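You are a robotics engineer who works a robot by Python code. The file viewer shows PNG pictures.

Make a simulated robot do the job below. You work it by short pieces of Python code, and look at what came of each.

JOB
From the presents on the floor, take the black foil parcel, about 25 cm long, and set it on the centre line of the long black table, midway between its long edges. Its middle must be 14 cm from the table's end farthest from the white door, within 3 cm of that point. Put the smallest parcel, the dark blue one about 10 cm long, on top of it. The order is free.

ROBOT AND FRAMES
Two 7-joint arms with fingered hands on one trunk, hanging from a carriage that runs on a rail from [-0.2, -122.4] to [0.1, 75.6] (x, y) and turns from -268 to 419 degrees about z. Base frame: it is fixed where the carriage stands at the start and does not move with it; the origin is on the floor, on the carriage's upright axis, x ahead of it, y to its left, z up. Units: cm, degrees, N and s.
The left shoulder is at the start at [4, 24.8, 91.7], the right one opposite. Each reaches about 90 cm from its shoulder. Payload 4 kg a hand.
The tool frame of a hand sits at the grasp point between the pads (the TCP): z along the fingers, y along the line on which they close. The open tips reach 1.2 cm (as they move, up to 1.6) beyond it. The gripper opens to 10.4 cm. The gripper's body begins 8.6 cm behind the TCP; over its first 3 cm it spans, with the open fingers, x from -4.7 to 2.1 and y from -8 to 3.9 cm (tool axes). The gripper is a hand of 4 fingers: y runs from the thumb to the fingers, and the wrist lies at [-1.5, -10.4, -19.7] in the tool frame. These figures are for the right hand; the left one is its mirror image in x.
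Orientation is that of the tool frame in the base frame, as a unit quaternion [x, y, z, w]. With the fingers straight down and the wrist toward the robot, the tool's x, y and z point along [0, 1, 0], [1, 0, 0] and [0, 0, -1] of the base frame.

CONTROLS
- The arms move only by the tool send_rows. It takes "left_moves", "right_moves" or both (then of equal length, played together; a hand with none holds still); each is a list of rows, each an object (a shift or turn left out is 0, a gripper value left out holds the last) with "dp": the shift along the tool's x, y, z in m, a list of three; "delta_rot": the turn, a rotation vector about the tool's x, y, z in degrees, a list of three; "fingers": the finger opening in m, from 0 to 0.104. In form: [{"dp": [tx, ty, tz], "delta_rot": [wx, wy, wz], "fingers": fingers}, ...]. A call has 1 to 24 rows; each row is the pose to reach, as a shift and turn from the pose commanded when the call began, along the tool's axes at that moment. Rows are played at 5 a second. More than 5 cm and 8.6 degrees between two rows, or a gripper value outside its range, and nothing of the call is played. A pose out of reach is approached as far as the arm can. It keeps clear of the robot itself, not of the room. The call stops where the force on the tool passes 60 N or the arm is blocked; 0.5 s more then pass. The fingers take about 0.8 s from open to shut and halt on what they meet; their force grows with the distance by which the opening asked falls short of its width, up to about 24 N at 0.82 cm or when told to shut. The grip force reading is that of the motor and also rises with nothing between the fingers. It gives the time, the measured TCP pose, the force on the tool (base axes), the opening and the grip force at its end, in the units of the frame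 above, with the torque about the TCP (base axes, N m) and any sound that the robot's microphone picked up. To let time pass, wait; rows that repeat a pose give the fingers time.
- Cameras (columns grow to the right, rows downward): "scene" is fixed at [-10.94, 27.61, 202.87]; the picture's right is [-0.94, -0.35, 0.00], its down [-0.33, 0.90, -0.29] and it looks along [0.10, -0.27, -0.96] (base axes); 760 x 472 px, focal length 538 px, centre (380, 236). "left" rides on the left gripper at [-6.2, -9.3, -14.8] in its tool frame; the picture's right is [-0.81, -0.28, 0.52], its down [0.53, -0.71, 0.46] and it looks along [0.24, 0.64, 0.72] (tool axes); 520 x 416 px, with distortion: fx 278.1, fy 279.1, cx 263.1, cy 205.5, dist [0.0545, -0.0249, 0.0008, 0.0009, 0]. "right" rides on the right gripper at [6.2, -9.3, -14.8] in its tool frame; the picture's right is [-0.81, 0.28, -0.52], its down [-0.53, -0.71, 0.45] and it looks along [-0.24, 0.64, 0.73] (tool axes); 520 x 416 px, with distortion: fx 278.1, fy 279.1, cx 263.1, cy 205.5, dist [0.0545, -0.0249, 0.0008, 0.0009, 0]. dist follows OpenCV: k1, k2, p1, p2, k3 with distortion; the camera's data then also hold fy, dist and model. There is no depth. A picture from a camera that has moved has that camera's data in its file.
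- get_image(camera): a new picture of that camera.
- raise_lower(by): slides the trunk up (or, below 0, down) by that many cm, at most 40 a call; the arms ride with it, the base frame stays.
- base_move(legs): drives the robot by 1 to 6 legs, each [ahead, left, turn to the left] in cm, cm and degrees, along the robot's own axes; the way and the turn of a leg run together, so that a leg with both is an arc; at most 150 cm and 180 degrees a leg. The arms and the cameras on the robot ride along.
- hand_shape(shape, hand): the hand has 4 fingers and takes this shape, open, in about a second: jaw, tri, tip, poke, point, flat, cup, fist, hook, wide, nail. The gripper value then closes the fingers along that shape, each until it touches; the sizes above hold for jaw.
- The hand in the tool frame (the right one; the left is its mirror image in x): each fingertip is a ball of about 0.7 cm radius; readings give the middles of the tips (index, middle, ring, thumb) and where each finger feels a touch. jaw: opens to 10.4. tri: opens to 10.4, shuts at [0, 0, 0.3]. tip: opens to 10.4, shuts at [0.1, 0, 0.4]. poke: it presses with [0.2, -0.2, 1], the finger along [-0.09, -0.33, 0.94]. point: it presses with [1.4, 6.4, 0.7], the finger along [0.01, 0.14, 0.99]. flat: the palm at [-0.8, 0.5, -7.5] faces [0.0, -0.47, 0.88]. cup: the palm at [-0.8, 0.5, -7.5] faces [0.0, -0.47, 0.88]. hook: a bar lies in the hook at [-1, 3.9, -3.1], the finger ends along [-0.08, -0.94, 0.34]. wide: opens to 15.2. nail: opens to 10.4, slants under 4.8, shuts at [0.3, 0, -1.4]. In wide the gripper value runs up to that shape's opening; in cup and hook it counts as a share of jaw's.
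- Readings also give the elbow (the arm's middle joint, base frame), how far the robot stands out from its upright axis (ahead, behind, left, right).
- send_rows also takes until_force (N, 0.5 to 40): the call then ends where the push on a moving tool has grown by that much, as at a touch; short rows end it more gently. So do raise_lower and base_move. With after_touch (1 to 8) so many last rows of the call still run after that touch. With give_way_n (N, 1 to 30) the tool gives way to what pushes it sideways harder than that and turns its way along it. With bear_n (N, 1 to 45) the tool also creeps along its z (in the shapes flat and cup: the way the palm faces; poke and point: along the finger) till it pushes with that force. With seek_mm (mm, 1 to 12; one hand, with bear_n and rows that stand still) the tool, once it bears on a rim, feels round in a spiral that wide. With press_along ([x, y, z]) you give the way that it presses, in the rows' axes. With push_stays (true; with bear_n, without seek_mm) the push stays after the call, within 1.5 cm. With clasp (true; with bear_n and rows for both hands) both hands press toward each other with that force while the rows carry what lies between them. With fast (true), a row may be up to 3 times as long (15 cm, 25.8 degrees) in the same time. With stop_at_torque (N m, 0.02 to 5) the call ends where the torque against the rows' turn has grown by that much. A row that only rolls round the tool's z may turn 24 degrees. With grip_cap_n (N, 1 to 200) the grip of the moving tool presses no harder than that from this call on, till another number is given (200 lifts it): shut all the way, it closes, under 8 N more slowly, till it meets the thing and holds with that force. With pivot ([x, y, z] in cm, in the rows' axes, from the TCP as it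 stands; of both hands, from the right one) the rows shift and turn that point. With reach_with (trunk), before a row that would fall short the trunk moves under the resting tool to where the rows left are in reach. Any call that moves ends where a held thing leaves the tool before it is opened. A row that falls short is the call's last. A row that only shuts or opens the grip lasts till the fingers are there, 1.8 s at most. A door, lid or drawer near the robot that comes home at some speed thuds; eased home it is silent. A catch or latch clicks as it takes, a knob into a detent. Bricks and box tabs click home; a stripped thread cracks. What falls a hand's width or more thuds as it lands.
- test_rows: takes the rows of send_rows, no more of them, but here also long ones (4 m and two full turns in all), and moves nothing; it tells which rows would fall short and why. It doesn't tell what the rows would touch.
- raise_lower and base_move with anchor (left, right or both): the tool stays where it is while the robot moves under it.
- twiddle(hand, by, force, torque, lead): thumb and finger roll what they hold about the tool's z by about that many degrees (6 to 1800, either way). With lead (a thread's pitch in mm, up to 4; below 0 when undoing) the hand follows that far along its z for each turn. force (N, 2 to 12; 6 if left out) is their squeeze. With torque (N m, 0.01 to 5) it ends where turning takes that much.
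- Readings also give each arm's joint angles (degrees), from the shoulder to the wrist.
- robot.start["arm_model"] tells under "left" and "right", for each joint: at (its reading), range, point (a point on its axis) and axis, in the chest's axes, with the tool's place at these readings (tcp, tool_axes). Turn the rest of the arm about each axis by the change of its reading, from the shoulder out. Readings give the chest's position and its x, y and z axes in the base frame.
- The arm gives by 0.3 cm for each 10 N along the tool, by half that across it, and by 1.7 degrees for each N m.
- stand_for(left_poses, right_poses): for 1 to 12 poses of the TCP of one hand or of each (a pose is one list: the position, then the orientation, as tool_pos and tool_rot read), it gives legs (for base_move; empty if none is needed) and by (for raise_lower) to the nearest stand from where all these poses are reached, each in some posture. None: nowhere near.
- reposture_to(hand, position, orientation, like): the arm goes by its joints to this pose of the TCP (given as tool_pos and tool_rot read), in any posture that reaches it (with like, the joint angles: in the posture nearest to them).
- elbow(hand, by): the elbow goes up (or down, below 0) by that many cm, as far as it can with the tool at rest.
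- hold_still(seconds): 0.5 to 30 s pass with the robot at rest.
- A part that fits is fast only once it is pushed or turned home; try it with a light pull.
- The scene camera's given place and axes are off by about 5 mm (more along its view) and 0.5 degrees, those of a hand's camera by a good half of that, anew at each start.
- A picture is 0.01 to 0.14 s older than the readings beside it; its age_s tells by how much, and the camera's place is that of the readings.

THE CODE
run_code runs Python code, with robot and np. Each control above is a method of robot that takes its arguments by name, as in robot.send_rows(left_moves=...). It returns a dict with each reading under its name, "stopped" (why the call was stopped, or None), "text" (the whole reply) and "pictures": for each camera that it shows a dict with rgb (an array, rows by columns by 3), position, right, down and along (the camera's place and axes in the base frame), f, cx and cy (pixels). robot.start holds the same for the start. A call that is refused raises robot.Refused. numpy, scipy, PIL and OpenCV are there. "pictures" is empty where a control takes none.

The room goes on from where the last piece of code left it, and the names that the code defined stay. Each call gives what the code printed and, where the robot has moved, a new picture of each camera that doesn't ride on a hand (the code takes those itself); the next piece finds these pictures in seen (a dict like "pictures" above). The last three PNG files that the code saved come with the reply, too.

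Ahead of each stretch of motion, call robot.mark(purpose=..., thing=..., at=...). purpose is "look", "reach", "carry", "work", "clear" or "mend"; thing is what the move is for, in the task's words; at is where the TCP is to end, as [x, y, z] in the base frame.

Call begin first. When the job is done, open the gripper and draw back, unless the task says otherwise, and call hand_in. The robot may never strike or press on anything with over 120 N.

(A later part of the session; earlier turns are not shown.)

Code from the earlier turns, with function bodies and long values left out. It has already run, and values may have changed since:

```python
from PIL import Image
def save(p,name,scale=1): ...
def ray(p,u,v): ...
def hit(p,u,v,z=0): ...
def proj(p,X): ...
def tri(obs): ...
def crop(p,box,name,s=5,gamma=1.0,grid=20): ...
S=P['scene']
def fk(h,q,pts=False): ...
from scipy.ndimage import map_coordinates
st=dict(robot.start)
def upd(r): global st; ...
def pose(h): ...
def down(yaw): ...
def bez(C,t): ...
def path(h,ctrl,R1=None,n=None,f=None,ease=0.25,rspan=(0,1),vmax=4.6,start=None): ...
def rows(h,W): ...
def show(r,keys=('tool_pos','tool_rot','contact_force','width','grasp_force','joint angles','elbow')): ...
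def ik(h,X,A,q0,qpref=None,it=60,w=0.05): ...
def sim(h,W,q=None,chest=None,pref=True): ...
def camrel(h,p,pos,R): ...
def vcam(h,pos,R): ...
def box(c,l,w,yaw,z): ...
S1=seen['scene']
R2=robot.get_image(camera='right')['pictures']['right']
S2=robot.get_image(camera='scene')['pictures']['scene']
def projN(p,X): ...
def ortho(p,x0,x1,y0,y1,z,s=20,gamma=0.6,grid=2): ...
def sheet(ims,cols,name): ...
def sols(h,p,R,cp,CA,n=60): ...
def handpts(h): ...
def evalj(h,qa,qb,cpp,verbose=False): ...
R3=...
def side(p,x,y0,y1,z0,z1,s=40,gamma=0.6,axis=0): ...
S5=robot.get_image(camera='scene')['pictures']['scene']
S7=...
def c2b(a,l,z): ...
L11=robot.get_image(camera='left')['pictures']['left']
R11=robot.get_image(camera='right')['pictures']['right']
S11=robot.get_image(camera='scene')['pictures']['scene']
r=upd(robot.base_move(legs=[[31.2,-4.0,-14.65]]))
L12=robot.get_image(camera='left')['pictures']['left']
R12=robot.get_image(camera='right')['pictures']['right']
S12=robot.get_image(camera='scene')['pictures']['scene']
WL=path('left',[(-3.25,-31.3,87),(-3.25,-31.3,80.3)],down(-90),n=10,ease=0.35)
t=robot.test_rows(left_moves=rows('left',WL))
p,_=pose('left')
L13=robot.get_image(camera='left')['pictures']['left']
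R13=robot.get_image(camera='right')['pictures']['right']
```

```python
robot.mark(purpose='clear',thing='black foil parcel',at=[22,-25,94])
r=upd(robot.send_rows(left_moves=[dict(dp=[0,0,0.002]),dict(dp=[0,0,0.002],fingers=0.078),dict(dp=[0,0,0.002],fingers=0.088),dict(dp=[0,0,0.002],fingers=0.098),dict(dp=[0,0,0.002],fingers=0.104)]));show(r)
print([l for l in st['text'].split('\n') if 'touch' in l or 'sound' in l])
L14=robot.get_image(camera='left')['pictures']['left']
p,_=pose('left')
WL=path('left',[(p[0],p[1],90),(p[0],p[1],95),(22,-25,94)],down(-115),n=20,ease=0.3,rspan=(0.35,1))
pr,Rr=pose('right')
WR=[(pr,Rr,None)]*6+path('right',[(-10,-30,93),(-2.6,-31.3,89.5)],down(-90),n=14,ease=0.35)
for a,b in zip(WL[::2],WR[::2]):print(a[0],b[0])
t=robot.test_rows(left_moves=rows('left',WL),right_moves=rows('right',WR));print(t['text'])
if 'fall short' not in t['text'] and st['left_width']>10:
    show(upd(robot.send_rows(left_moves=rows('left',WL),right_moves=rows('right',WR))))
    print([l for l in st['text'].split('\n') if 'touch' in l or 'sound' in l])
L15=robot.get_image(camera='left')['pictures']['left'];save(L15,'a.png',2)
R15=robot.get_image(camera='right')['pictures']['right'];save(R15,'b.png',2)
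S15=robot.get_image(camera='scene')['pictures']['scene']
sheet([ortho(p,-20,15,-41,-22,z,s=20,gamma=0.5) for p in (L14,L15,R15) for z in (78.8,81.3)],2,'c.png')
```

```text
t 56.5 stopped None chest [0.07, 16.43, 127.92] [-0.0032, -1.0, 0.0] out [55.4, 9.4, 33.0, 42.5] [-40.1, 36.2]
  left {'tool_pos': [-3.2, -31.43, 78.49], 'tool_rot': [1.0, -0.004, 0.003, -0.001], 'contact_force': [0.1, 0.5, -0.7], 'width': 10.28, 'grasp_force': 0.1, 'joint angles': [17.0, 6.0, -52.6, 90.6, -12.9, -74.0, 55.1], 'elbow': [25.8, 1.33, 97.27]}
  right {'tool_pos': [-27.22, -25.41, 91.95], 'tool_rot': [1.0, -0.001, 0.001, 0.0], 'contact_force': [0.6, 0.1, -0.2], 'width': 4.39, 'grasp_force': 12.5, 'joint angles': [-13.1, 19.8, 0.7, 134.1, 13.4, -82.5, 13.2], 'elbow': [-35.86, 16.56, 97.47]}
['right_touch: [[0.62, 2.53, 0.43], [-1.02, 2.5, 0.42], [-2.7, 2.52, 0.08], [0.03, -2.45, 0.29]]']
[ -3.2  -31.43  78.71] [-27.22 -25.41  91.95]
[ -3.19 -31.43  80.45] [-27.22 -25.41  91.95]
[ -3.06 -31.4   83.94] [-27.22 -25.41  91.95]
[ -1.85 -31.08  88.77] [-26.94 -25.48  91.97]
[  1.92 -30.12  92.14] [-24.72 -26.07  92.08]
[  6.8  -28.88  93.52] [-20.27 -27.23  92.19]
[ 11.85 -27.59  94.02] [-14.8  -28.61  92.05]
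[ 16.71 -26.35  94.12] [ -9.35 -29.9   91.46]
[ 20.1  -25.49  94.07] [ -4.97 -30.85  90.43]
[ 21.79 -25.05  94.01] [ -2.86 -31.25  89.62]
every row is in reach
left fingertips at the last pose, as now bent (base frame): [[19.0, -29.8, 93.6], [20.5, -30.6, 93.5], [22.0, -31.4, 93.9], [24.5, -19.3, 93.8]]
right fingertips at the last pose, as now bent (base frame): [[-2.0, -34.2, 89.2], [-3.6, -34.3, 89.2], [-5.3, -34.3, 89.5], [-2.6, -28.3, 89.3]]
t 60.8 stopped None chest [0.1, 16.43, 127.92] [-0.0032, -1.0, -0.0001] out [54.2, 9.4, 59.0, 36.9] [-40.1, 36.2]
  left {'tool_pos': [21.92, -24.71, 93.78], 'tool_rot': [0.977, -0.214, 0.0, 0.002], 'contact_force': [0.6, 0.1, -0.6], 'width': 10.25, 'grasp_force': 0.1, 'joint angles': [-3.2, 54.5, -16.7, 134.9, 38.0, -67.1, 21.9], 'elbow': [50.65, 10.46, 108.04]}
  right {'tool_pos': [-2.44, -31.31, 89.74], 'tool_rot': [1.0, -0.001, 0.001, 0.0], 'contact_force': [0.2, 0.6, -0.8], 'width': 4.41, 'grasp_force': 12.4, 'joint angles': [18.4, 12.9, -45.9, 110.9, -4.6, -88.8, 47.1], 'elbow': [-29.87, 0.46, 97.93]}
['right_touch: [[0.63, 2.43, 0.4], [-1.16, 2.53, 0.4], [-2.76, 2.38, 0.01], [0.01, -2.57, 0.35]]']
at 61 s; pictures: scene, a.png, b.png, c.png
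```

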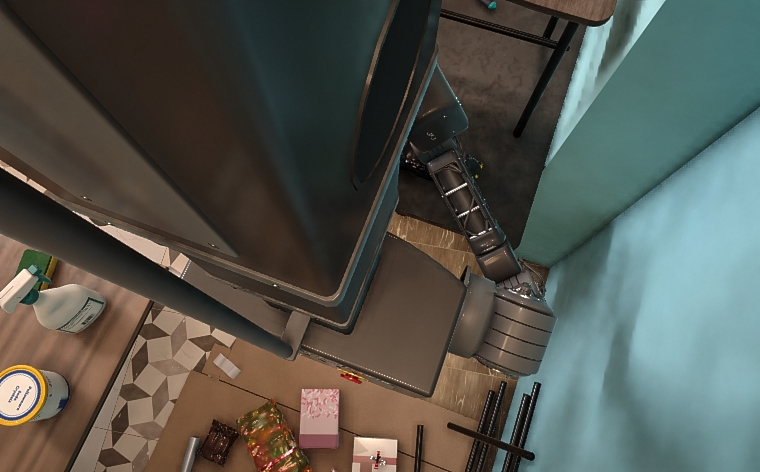

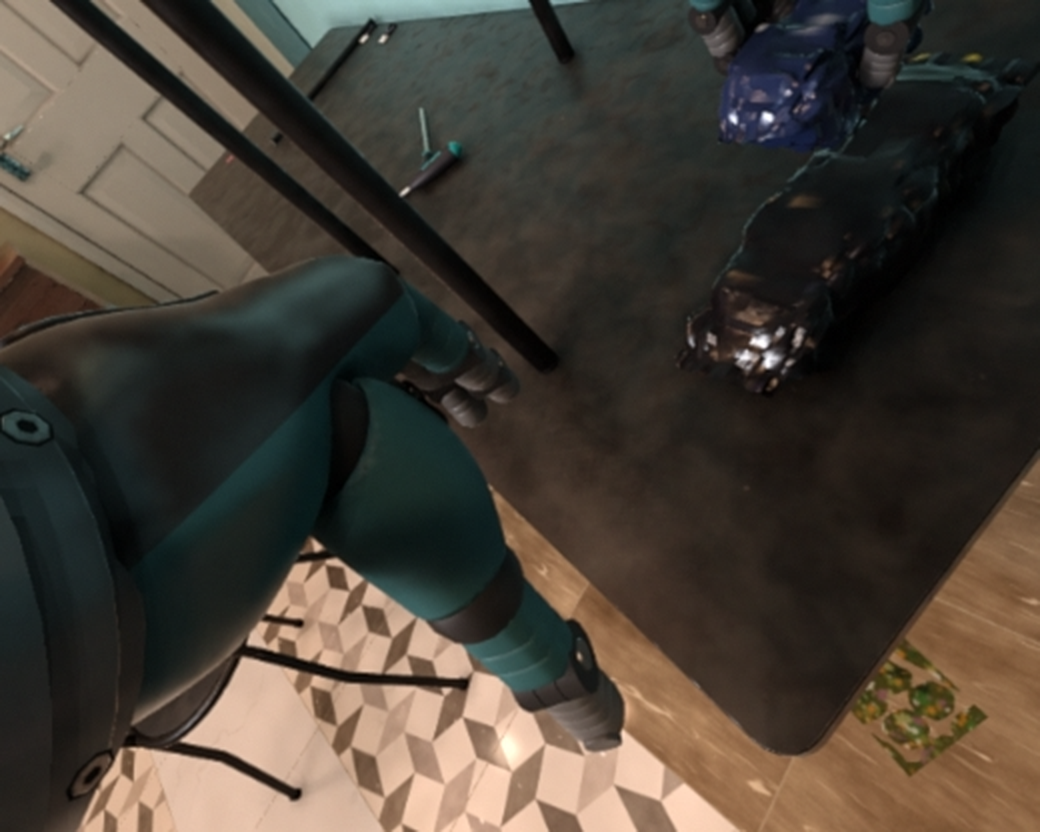

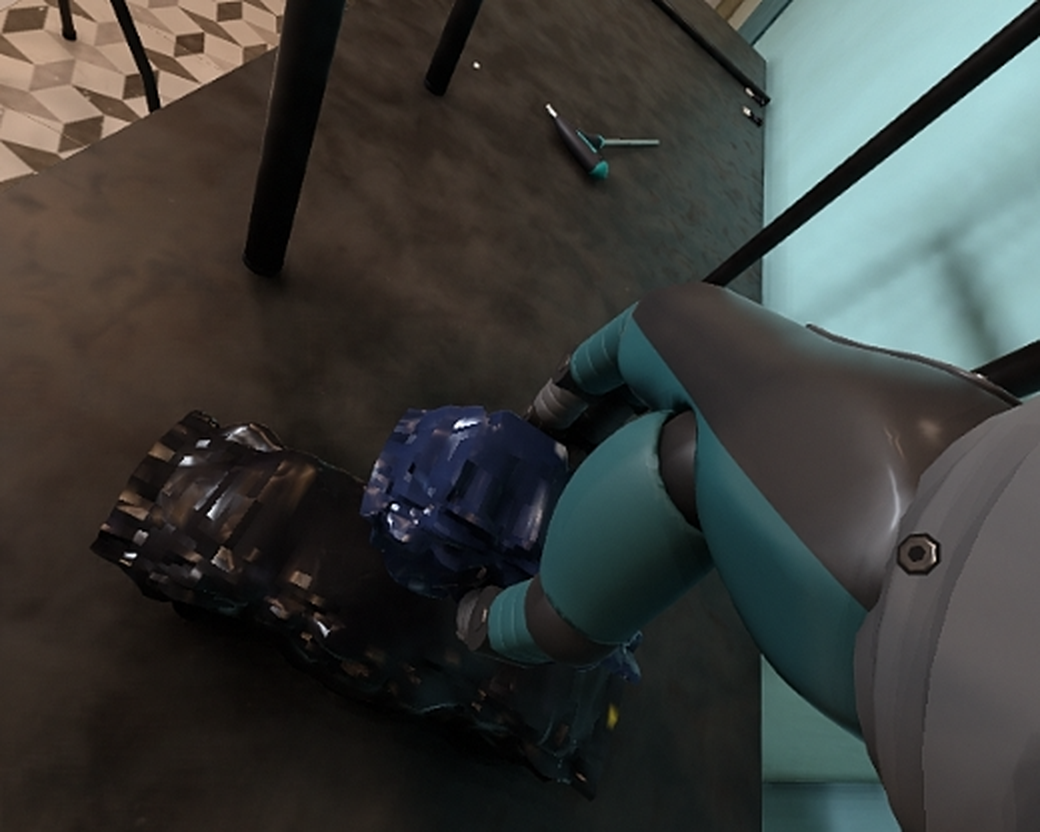

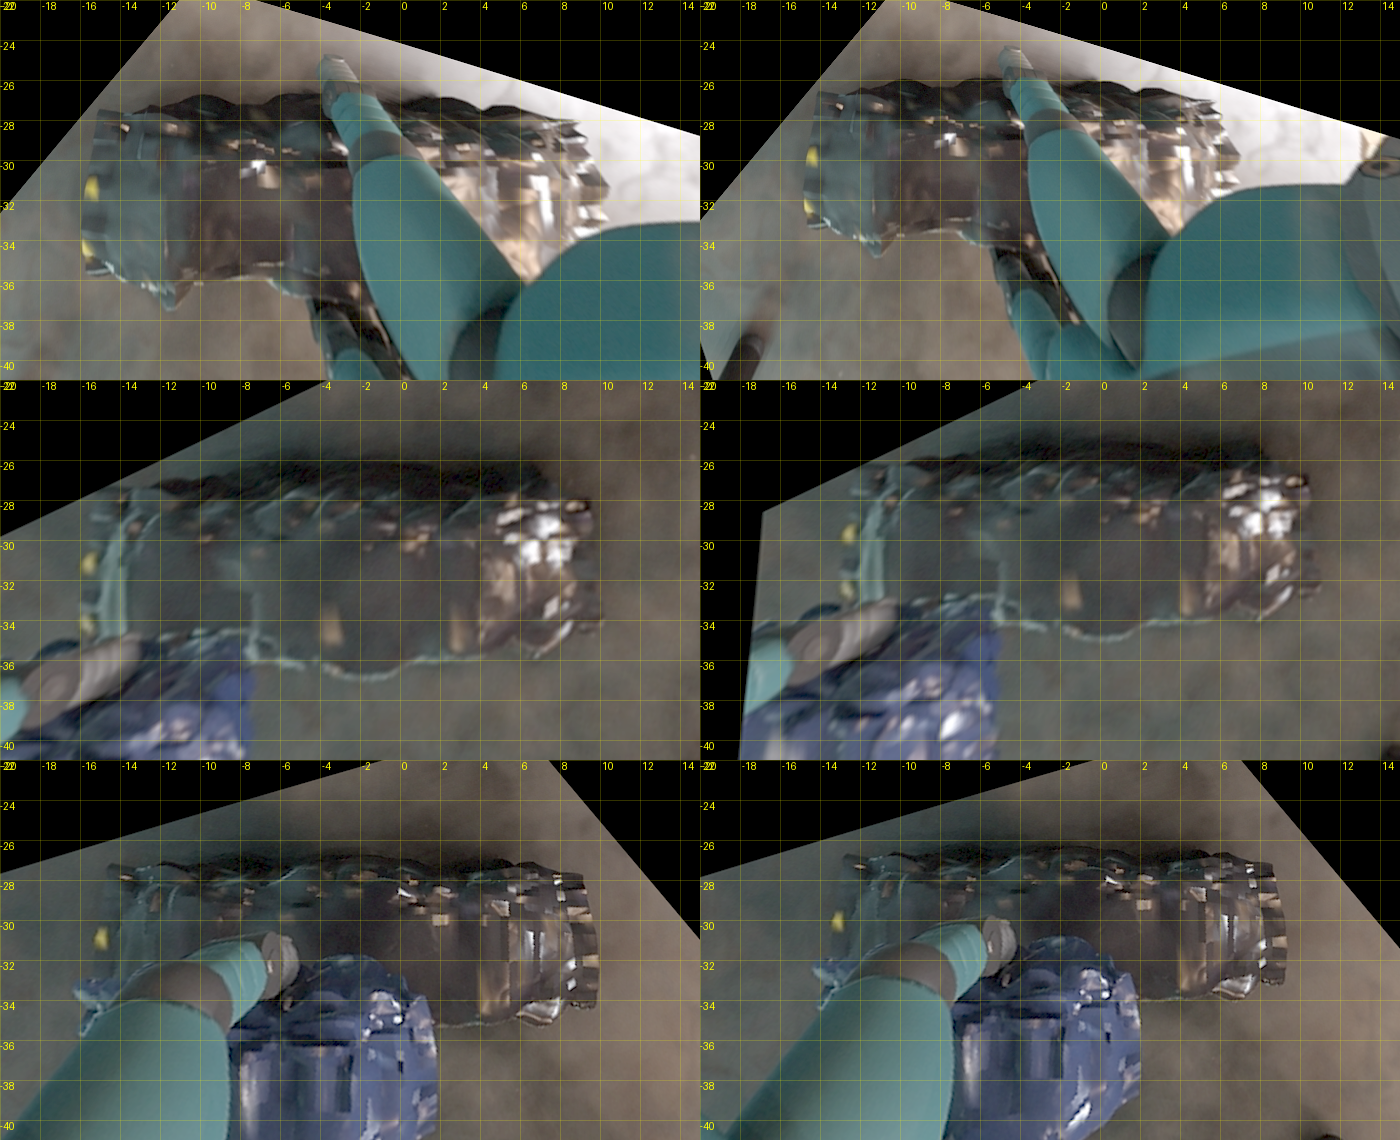

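```python
robot.mark(purpose='carry',thing='dark blue parcel',at=[-2.5,-31.25,84.3])
p,_=pose('right')
zs=np.r_[np.arange(p[2]-0.5,86,-0.5),np.arange(85.9,82.2,-0.25)][:24]
W=[(np.array([-2.5,-31.25,z]),down(-90),None) for z in zs];print(zs)
show(upd(robot.send_rows(right_moves=rows('right',W),until_force=2.2)))
print([l for l in st['text'].split('\n') if 'touch' in l or 'sound' in l or 'moment' in l])
L16=robot.get_image(camera='left')['pictures']['left'];crop(L16,(320,0,520,210),'a.png',5,0.55)
R16=robot.get_image(camera='right')['pictures']['right'];crop(R16,(20,130,400,416),'b.png',3,0.55)
```

```text
[89.24 88.74 88.24 87.74 87.24 86.74 86.24 85.9  85.65 85.4  85.15 84.9
 84.65 84.4  84.15 83.9  83.65 83.4  83.15 82.9  82.65 82.4 ]
t 65.3 stopped stopped in row 20 (right hand): the force on the tool changed by as much as was asked; the commanded pose now lies on the row's line, as far along as the tool got chest [0.03, 16.49, 127.86] [-0.0032, -1.0, 0.0001] out [54.2, 9.4, 59.0, 37.6] [-40.0, 36.3]
  left {'tool_pos': [21.87, -24.72, 93.76], 'tool_rot': [0.977, -0.214, -0.001, 0.001], 'contact_force': [-0.3, 0.1, 0.6], 'width': 10.25, 'grasp_force': 0.1, 'joint angles': [-3.1, 54.5, -16.7, 134.9, 38.0, -67.2, 22.0], 'elbow': [50.65, 10.46, 108.04]}
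  right {'tool_pos': [-2.57, -31.4, 83.21], 'tool_rot': [1.0, -0.001, 0.001, 0.0], 'contact_force': [0.2, -0.5, 1.2], 'width': 4.37, 'grasp_force': 11.9, 'joint angles': [15.5, 14.1, -48.0, 104.1, -7.0, -79.5, 50.3], 'elbow': [-30.71, 1.92, 97.49]}
['left_moment: [-0.03, 0.02, 0.01]', 'right_moment: [-0.01, 0.02, 0.0]', 'right_touch: [[0.62, 2.52, 0.38], [-1.0, 2.5, 0.42], [-2.65, 2.45, 0.05], [0.01, -2.44, 0.27]]']
at 65 s; pictures: scene, a.png, b.png
```

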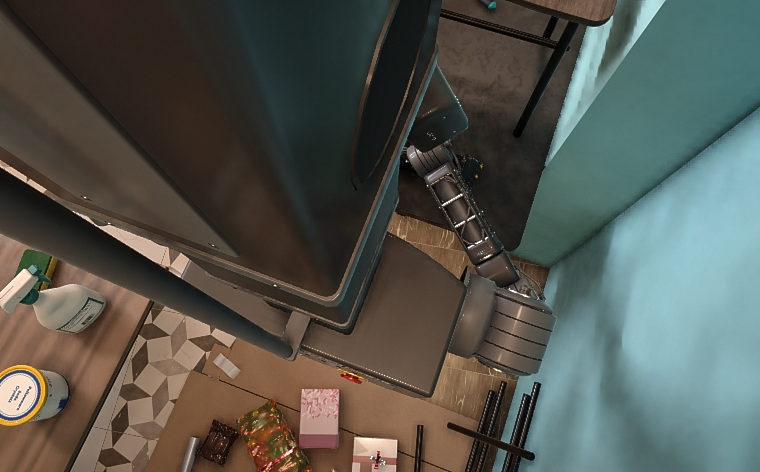

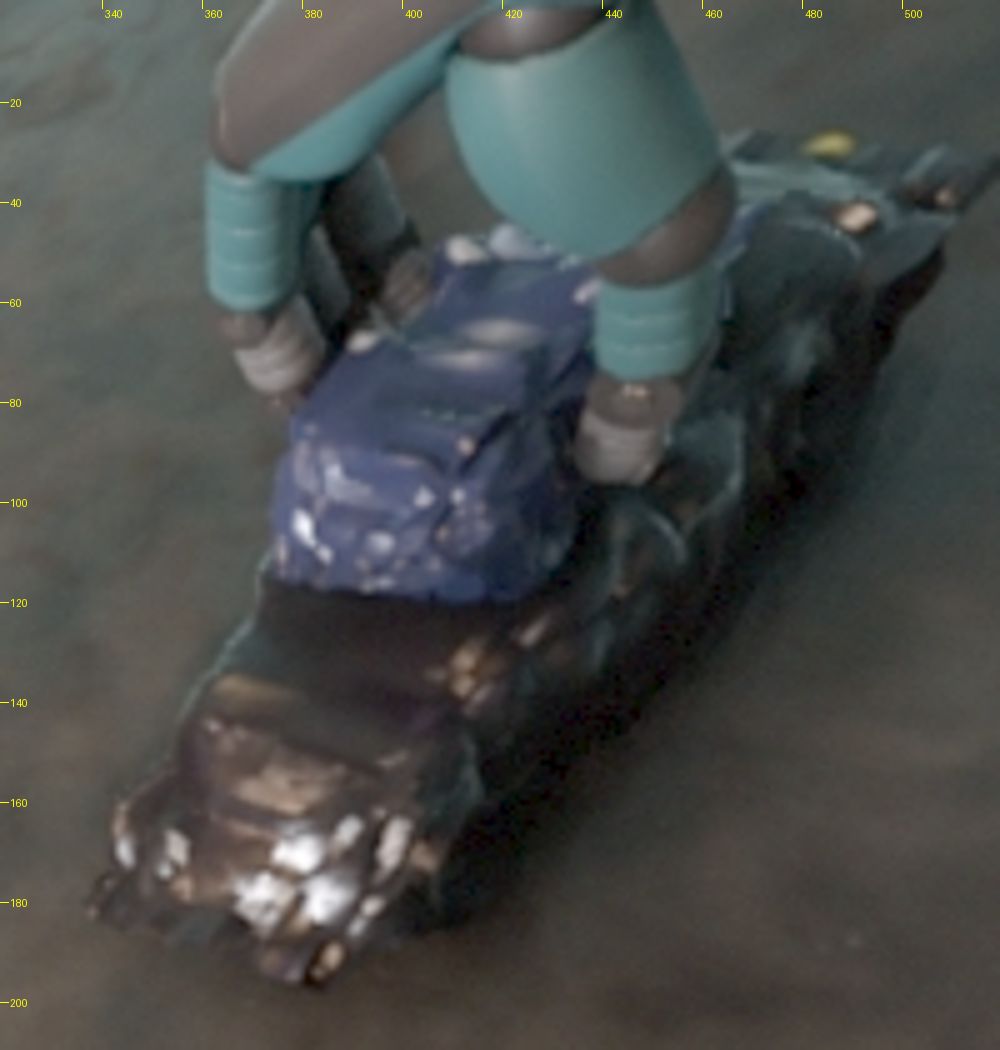

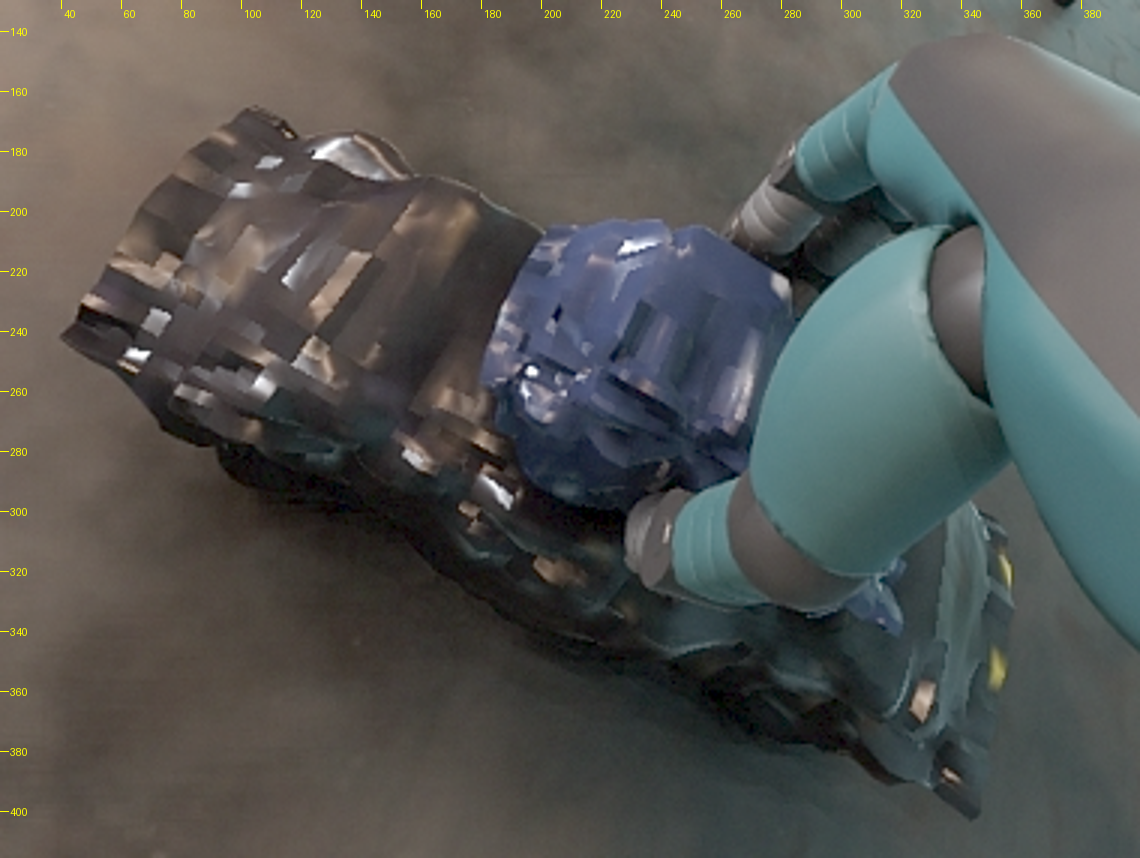

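```python
robot.mark(purpose='clear',thing='dark blue parcel',at=[-11,-24,97])
r=upd(robot.send_rows(right_moves=[dict(fingers=f) for f in (0.048,0.055,0.066,0.078,0.088)]));show(r)
print([l for l in st['text'].split('\n') if 'touch' in l or 'sound' in l])
p,_=pose('right')
WR=path('right',[(p[0],p[1],92),(p[0],p[1],96),(-11,-24,97)],down(-90),n=14,ease=0.35,f=10.4)
t=robot.test_rows(right_moves=rows('right',WR));print(t['text'])
if 'fall short' not in t['text'] and st['right_width']>8 and 'right_touch' not in st['text']:
    show(upd(robot.send_rows(right_moves=rows('right',WR))))
    print([l for l in st['text'].split('\n') if 'touch' in l or 'sound' in l])
L17=robot.get_image(camera='left')['pictures']['left'];save(L17,'a.png',2)
R17=robot.get_image(camera='right')['pictures']['right'];save(R17,'b.png',2)
S17=robot.get_image(camera='scene')['pictures']['scene']
sheet([ortho(p,-20,15,-41,-22,z,s=20,gamma=0.5) for p in (L17,R17,S17) for z in (78.8,83.3)],2,'c.png')
```

```text
t 67.8 stopped None chest [0.03, 16.5, 127.87] [-0.0032, -1.0, 0.0] out [55.1, 9.4, 59.0, 37.6] [-40.0, 36.3]
  left {'tool_pos': [21.87, -24.71, 93.77], 'tool_rot': [0.977, -0.214, -0.001, 0.001], 'contact_force': [0.6, 0.9, -0.6], 'width': 10.25, 'grasp_force': 0.0, 'joint angles': [-3.1, 54.5, -16.7, 134.9, 38.0, -67.2, 22.0], 'elbow': [50.65, 10.46, 108.04]}
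  right {'tool_pos': [-2.59, -31.39, 83.19], 'tool_rot': [1.0, -0.001, 0.001, 0.0], 'contact_force': [0.1, 0.0, 0.0], 'width': 8.87, 'grasp_force': 0.0, 'joint angles': [15.5, 14.1, -48.0, 104.1, -6.9, -79.4, 50.4], 'elbow': [-30.71, 1.92, 97.49]}
[]
every row is in reach
right fingertips at the last pose, as now bent (base frame): [[-10.4, -29.0, 96.7], [-12.1, -29.0, 96.7], [-13.8, -29.0, 97.0], [-11.0, -18.7, 96.7]]
t 70.8 stopped None chest [0.03, 16.49, 127.9] [-0.0032, -1.0, 0.0] out [48.9, 9.4, 59.0, 44.7] [-40.0, 36.3]
  left {'tool_pos': [21.87, -24.71, 93.76], 'tool_rot': [0.977, -0.214, -0.001, 0.001], 'contact_force': [-0.6, 0.2, 0.2], 'width': 10.25, 'grasp_force': 0.1, 'joint angles': [-3.1, 54.5, -16.7, 134.9, 38.0, -67.1, 21.9], 'elbow': [50.65, 10.46, 108.04]}
  right {'tool_pos': [-11.15, -23.92, 96.98], 'tool_rot': [1.0, 0.004, -0.003, 0.0], 'contact_force': [0.1, -0.3, 0.1], 'width': 10.37, 'grasp_force': 0.1, 'joint angles': [10.7, 25.2, -37.4, 136.7, 2.1, -100.9, 43.6], 'elbow': [-37.22, 4.4, 98.75]}
[]
at 71 s; pictures: scene, a.png, b.png, c.png
```

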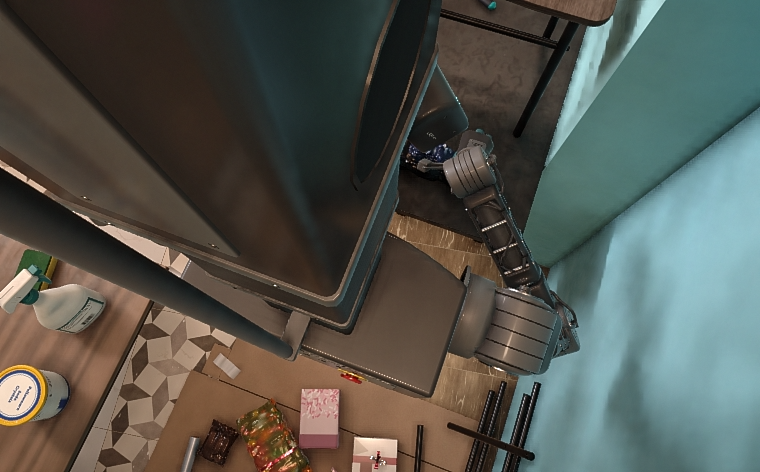

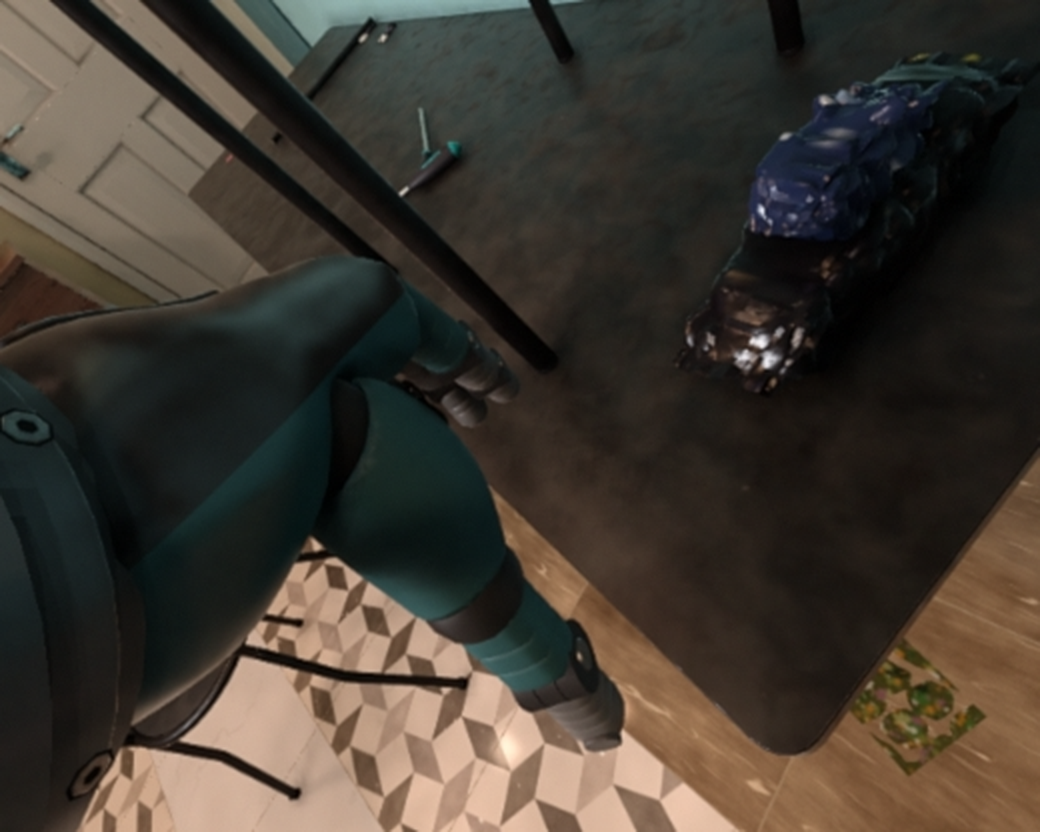

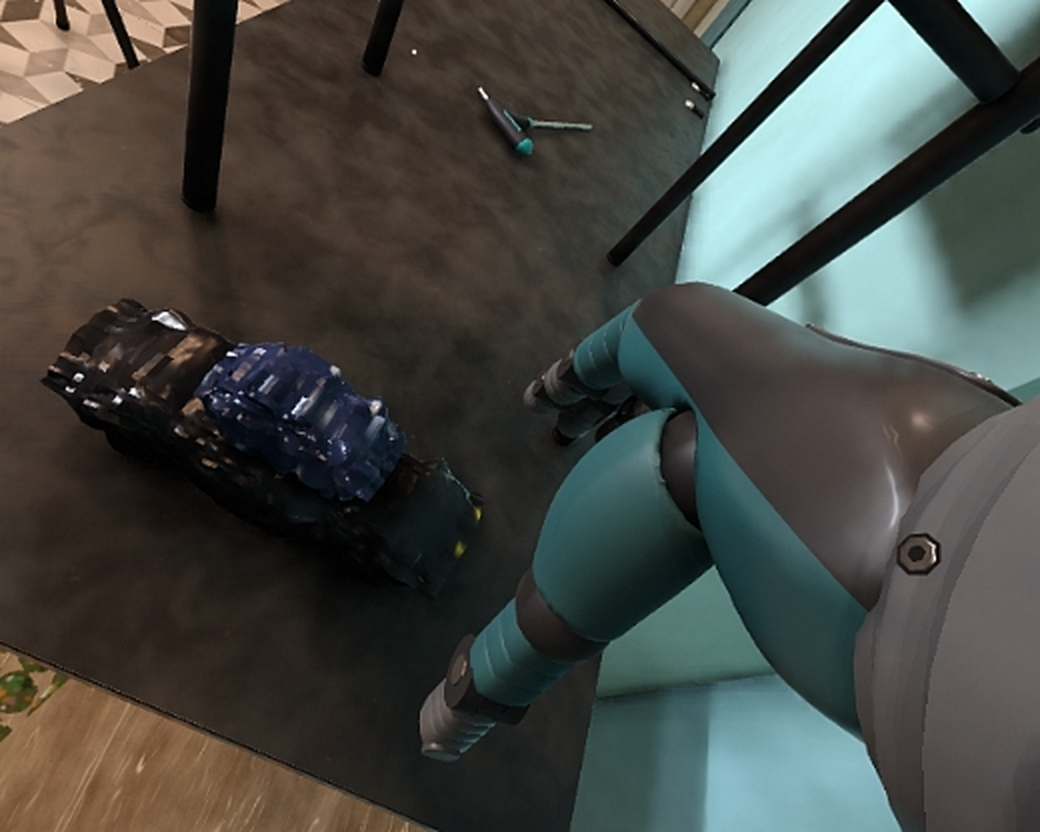

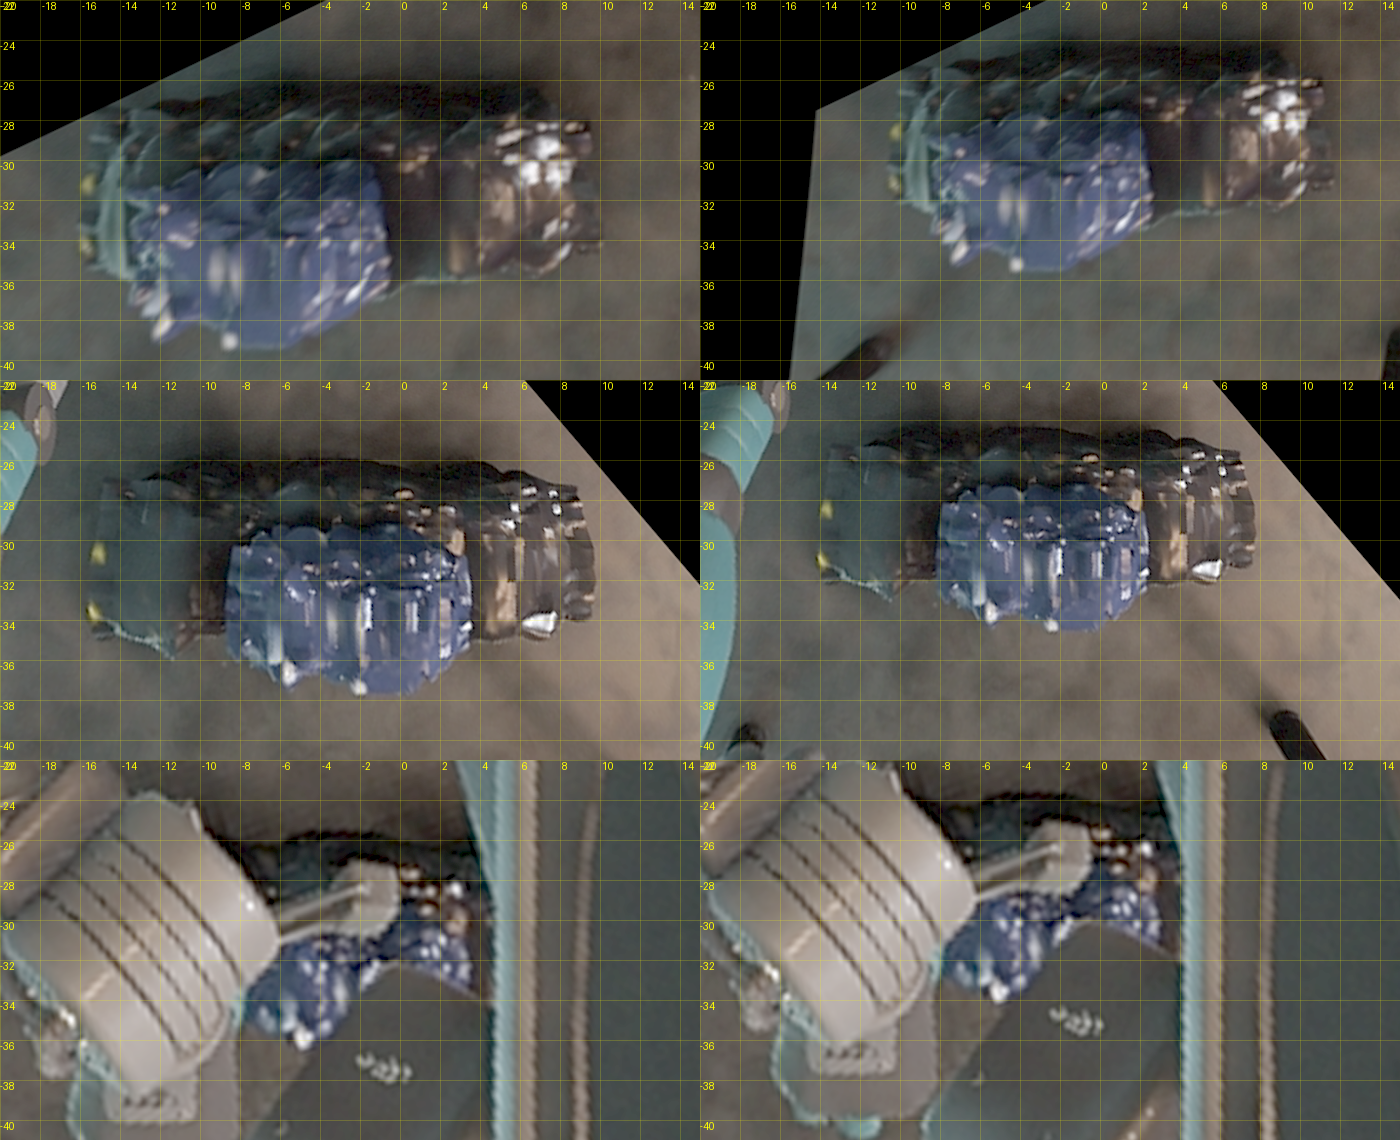

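```python
print('end',[hit(R17,u,v,74.6) for u,v in [(20,330),(200,409)]],[hit(L17,u,v,74.6) for u,v in [(420,357),(510,236)]])
print('edges',[hit(R17,u,v,74.6) for u,v in [(293,380),(30,50)]],[hit(L17,u,v,74.6) for u,v in [(330,326),(260,257)]])
c=[hit(R17,u,v,78.8) for u,v in [(21,190),(62,150),(241,249),(216,299)]];print(c,np.mean(c,0))
a=Image.fromarray(S1['rgb']).crop((170,330,550,472)).resize((1140,426));b=Image.fromarray(S17['rgb']).crop((170,330,550,472)).resize((1140,426))
sheet([a,b],1,'a.png')
R18=robot.get_image(camera='right')['pictures']['right']
print(np.abs(R18['rgb'][140:300,20:250].astype(float)-R17['rgb'][140:300,20:250]).mean())
```

```text
end [array([  0.8 , -17.22,  74.6 ]), array([-19.27, -17.05,  74.6 ])] [array([ 20.79, -17.55,  74.6 ]), array([  6.15, -17.54,  74.6 ])]
edges [array([-30.84, -24.02,  74.6 ]), array([ 24.3 , -47.46,  74.6 ])] [array([ 24.63, -25.74,  74.6 ]), array([ 24.5 , -39.87,  74.6 ])]
[array([  8.75, -27.38,  78.8 ]), array([  9.38, -33.72,  78.8 ]), array([-15.26, -34.84,  78.8 ]), array([-14.73, -26.99,  78.8 ])] [ -2.96 -30.73  78.8 ]
4.21365036231884
at 71 s; pictures: a.png
```

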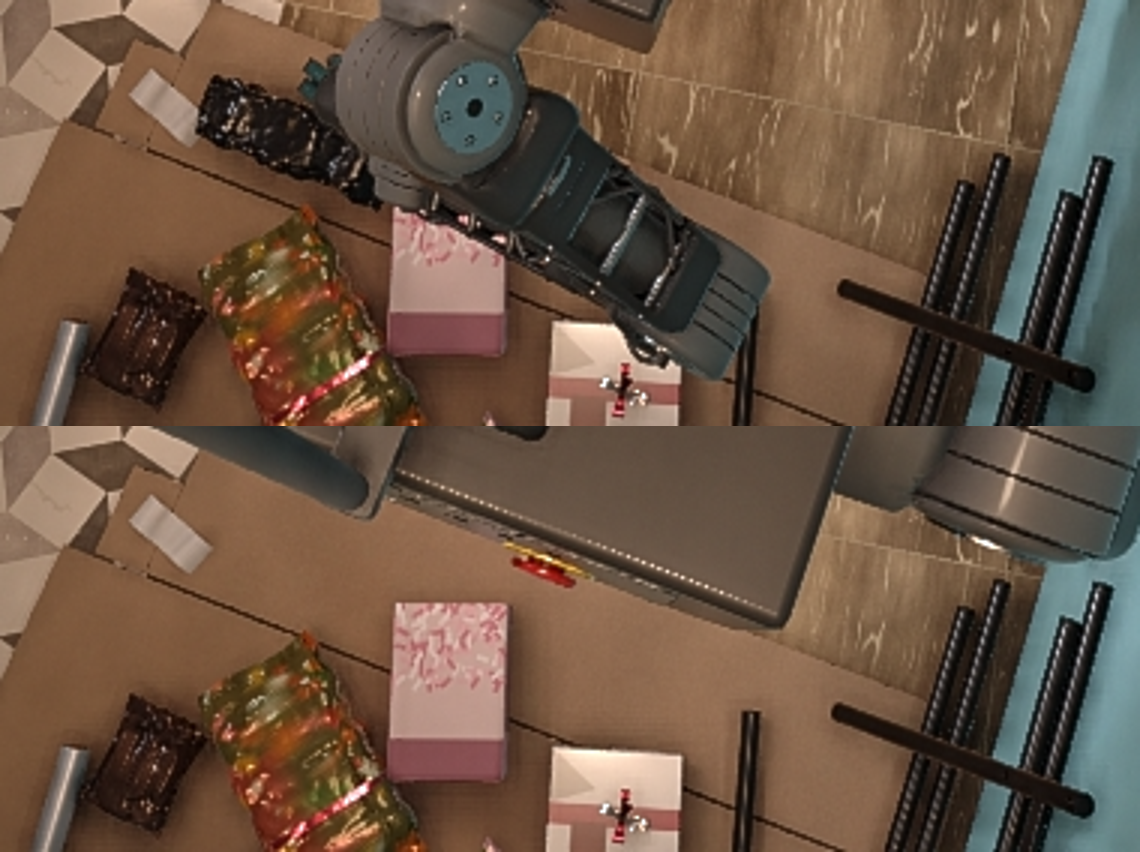

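```python
ims=[]
for n,p in dict(t0=S,t5=S1,t9=S2,t20=S5,t26=S7,t47=S11,t50=S12,t61=S15,t71=S17).items():
    g=p['rgb'].astype(float).mean(2);a=np.array([455,427.6]);d=np.array([-0.935,-0.354]);s=np.arange(0,15,0.05)
    pr=map_coordinates(g,[a[1]+s*d[1],a[0]+s*d[0]],order=1);k=np.argmax(pr>(pr[0]+pr[-1])/2);print(n,round(s[k],2),hit(p,*(a+s[k]*d),0))
```

```text
t0 6.85 [-36.94  27.53   0.  ]
t5 6.85 [-36.94  27.53   0.  ]
t9 6.35 [-37.12  27.53   0.  ]
t20 7.0 [-36.89  27.53   0.  ]
t26 8.2 [-36.47  27.54   0.  ]
t47 9.05 [-36.17  27.54   0.  ]
t50 8.95 [-36.21  27.54   0.  ]
t61 9.0 [-36.19  27.54   0.  ]
t71 8.95 [-36.21  27.54   0.  ]
at 71 s; pictures: none, as the robot has not moved
```

Request:
hand_in()

```text
Handed in.
```

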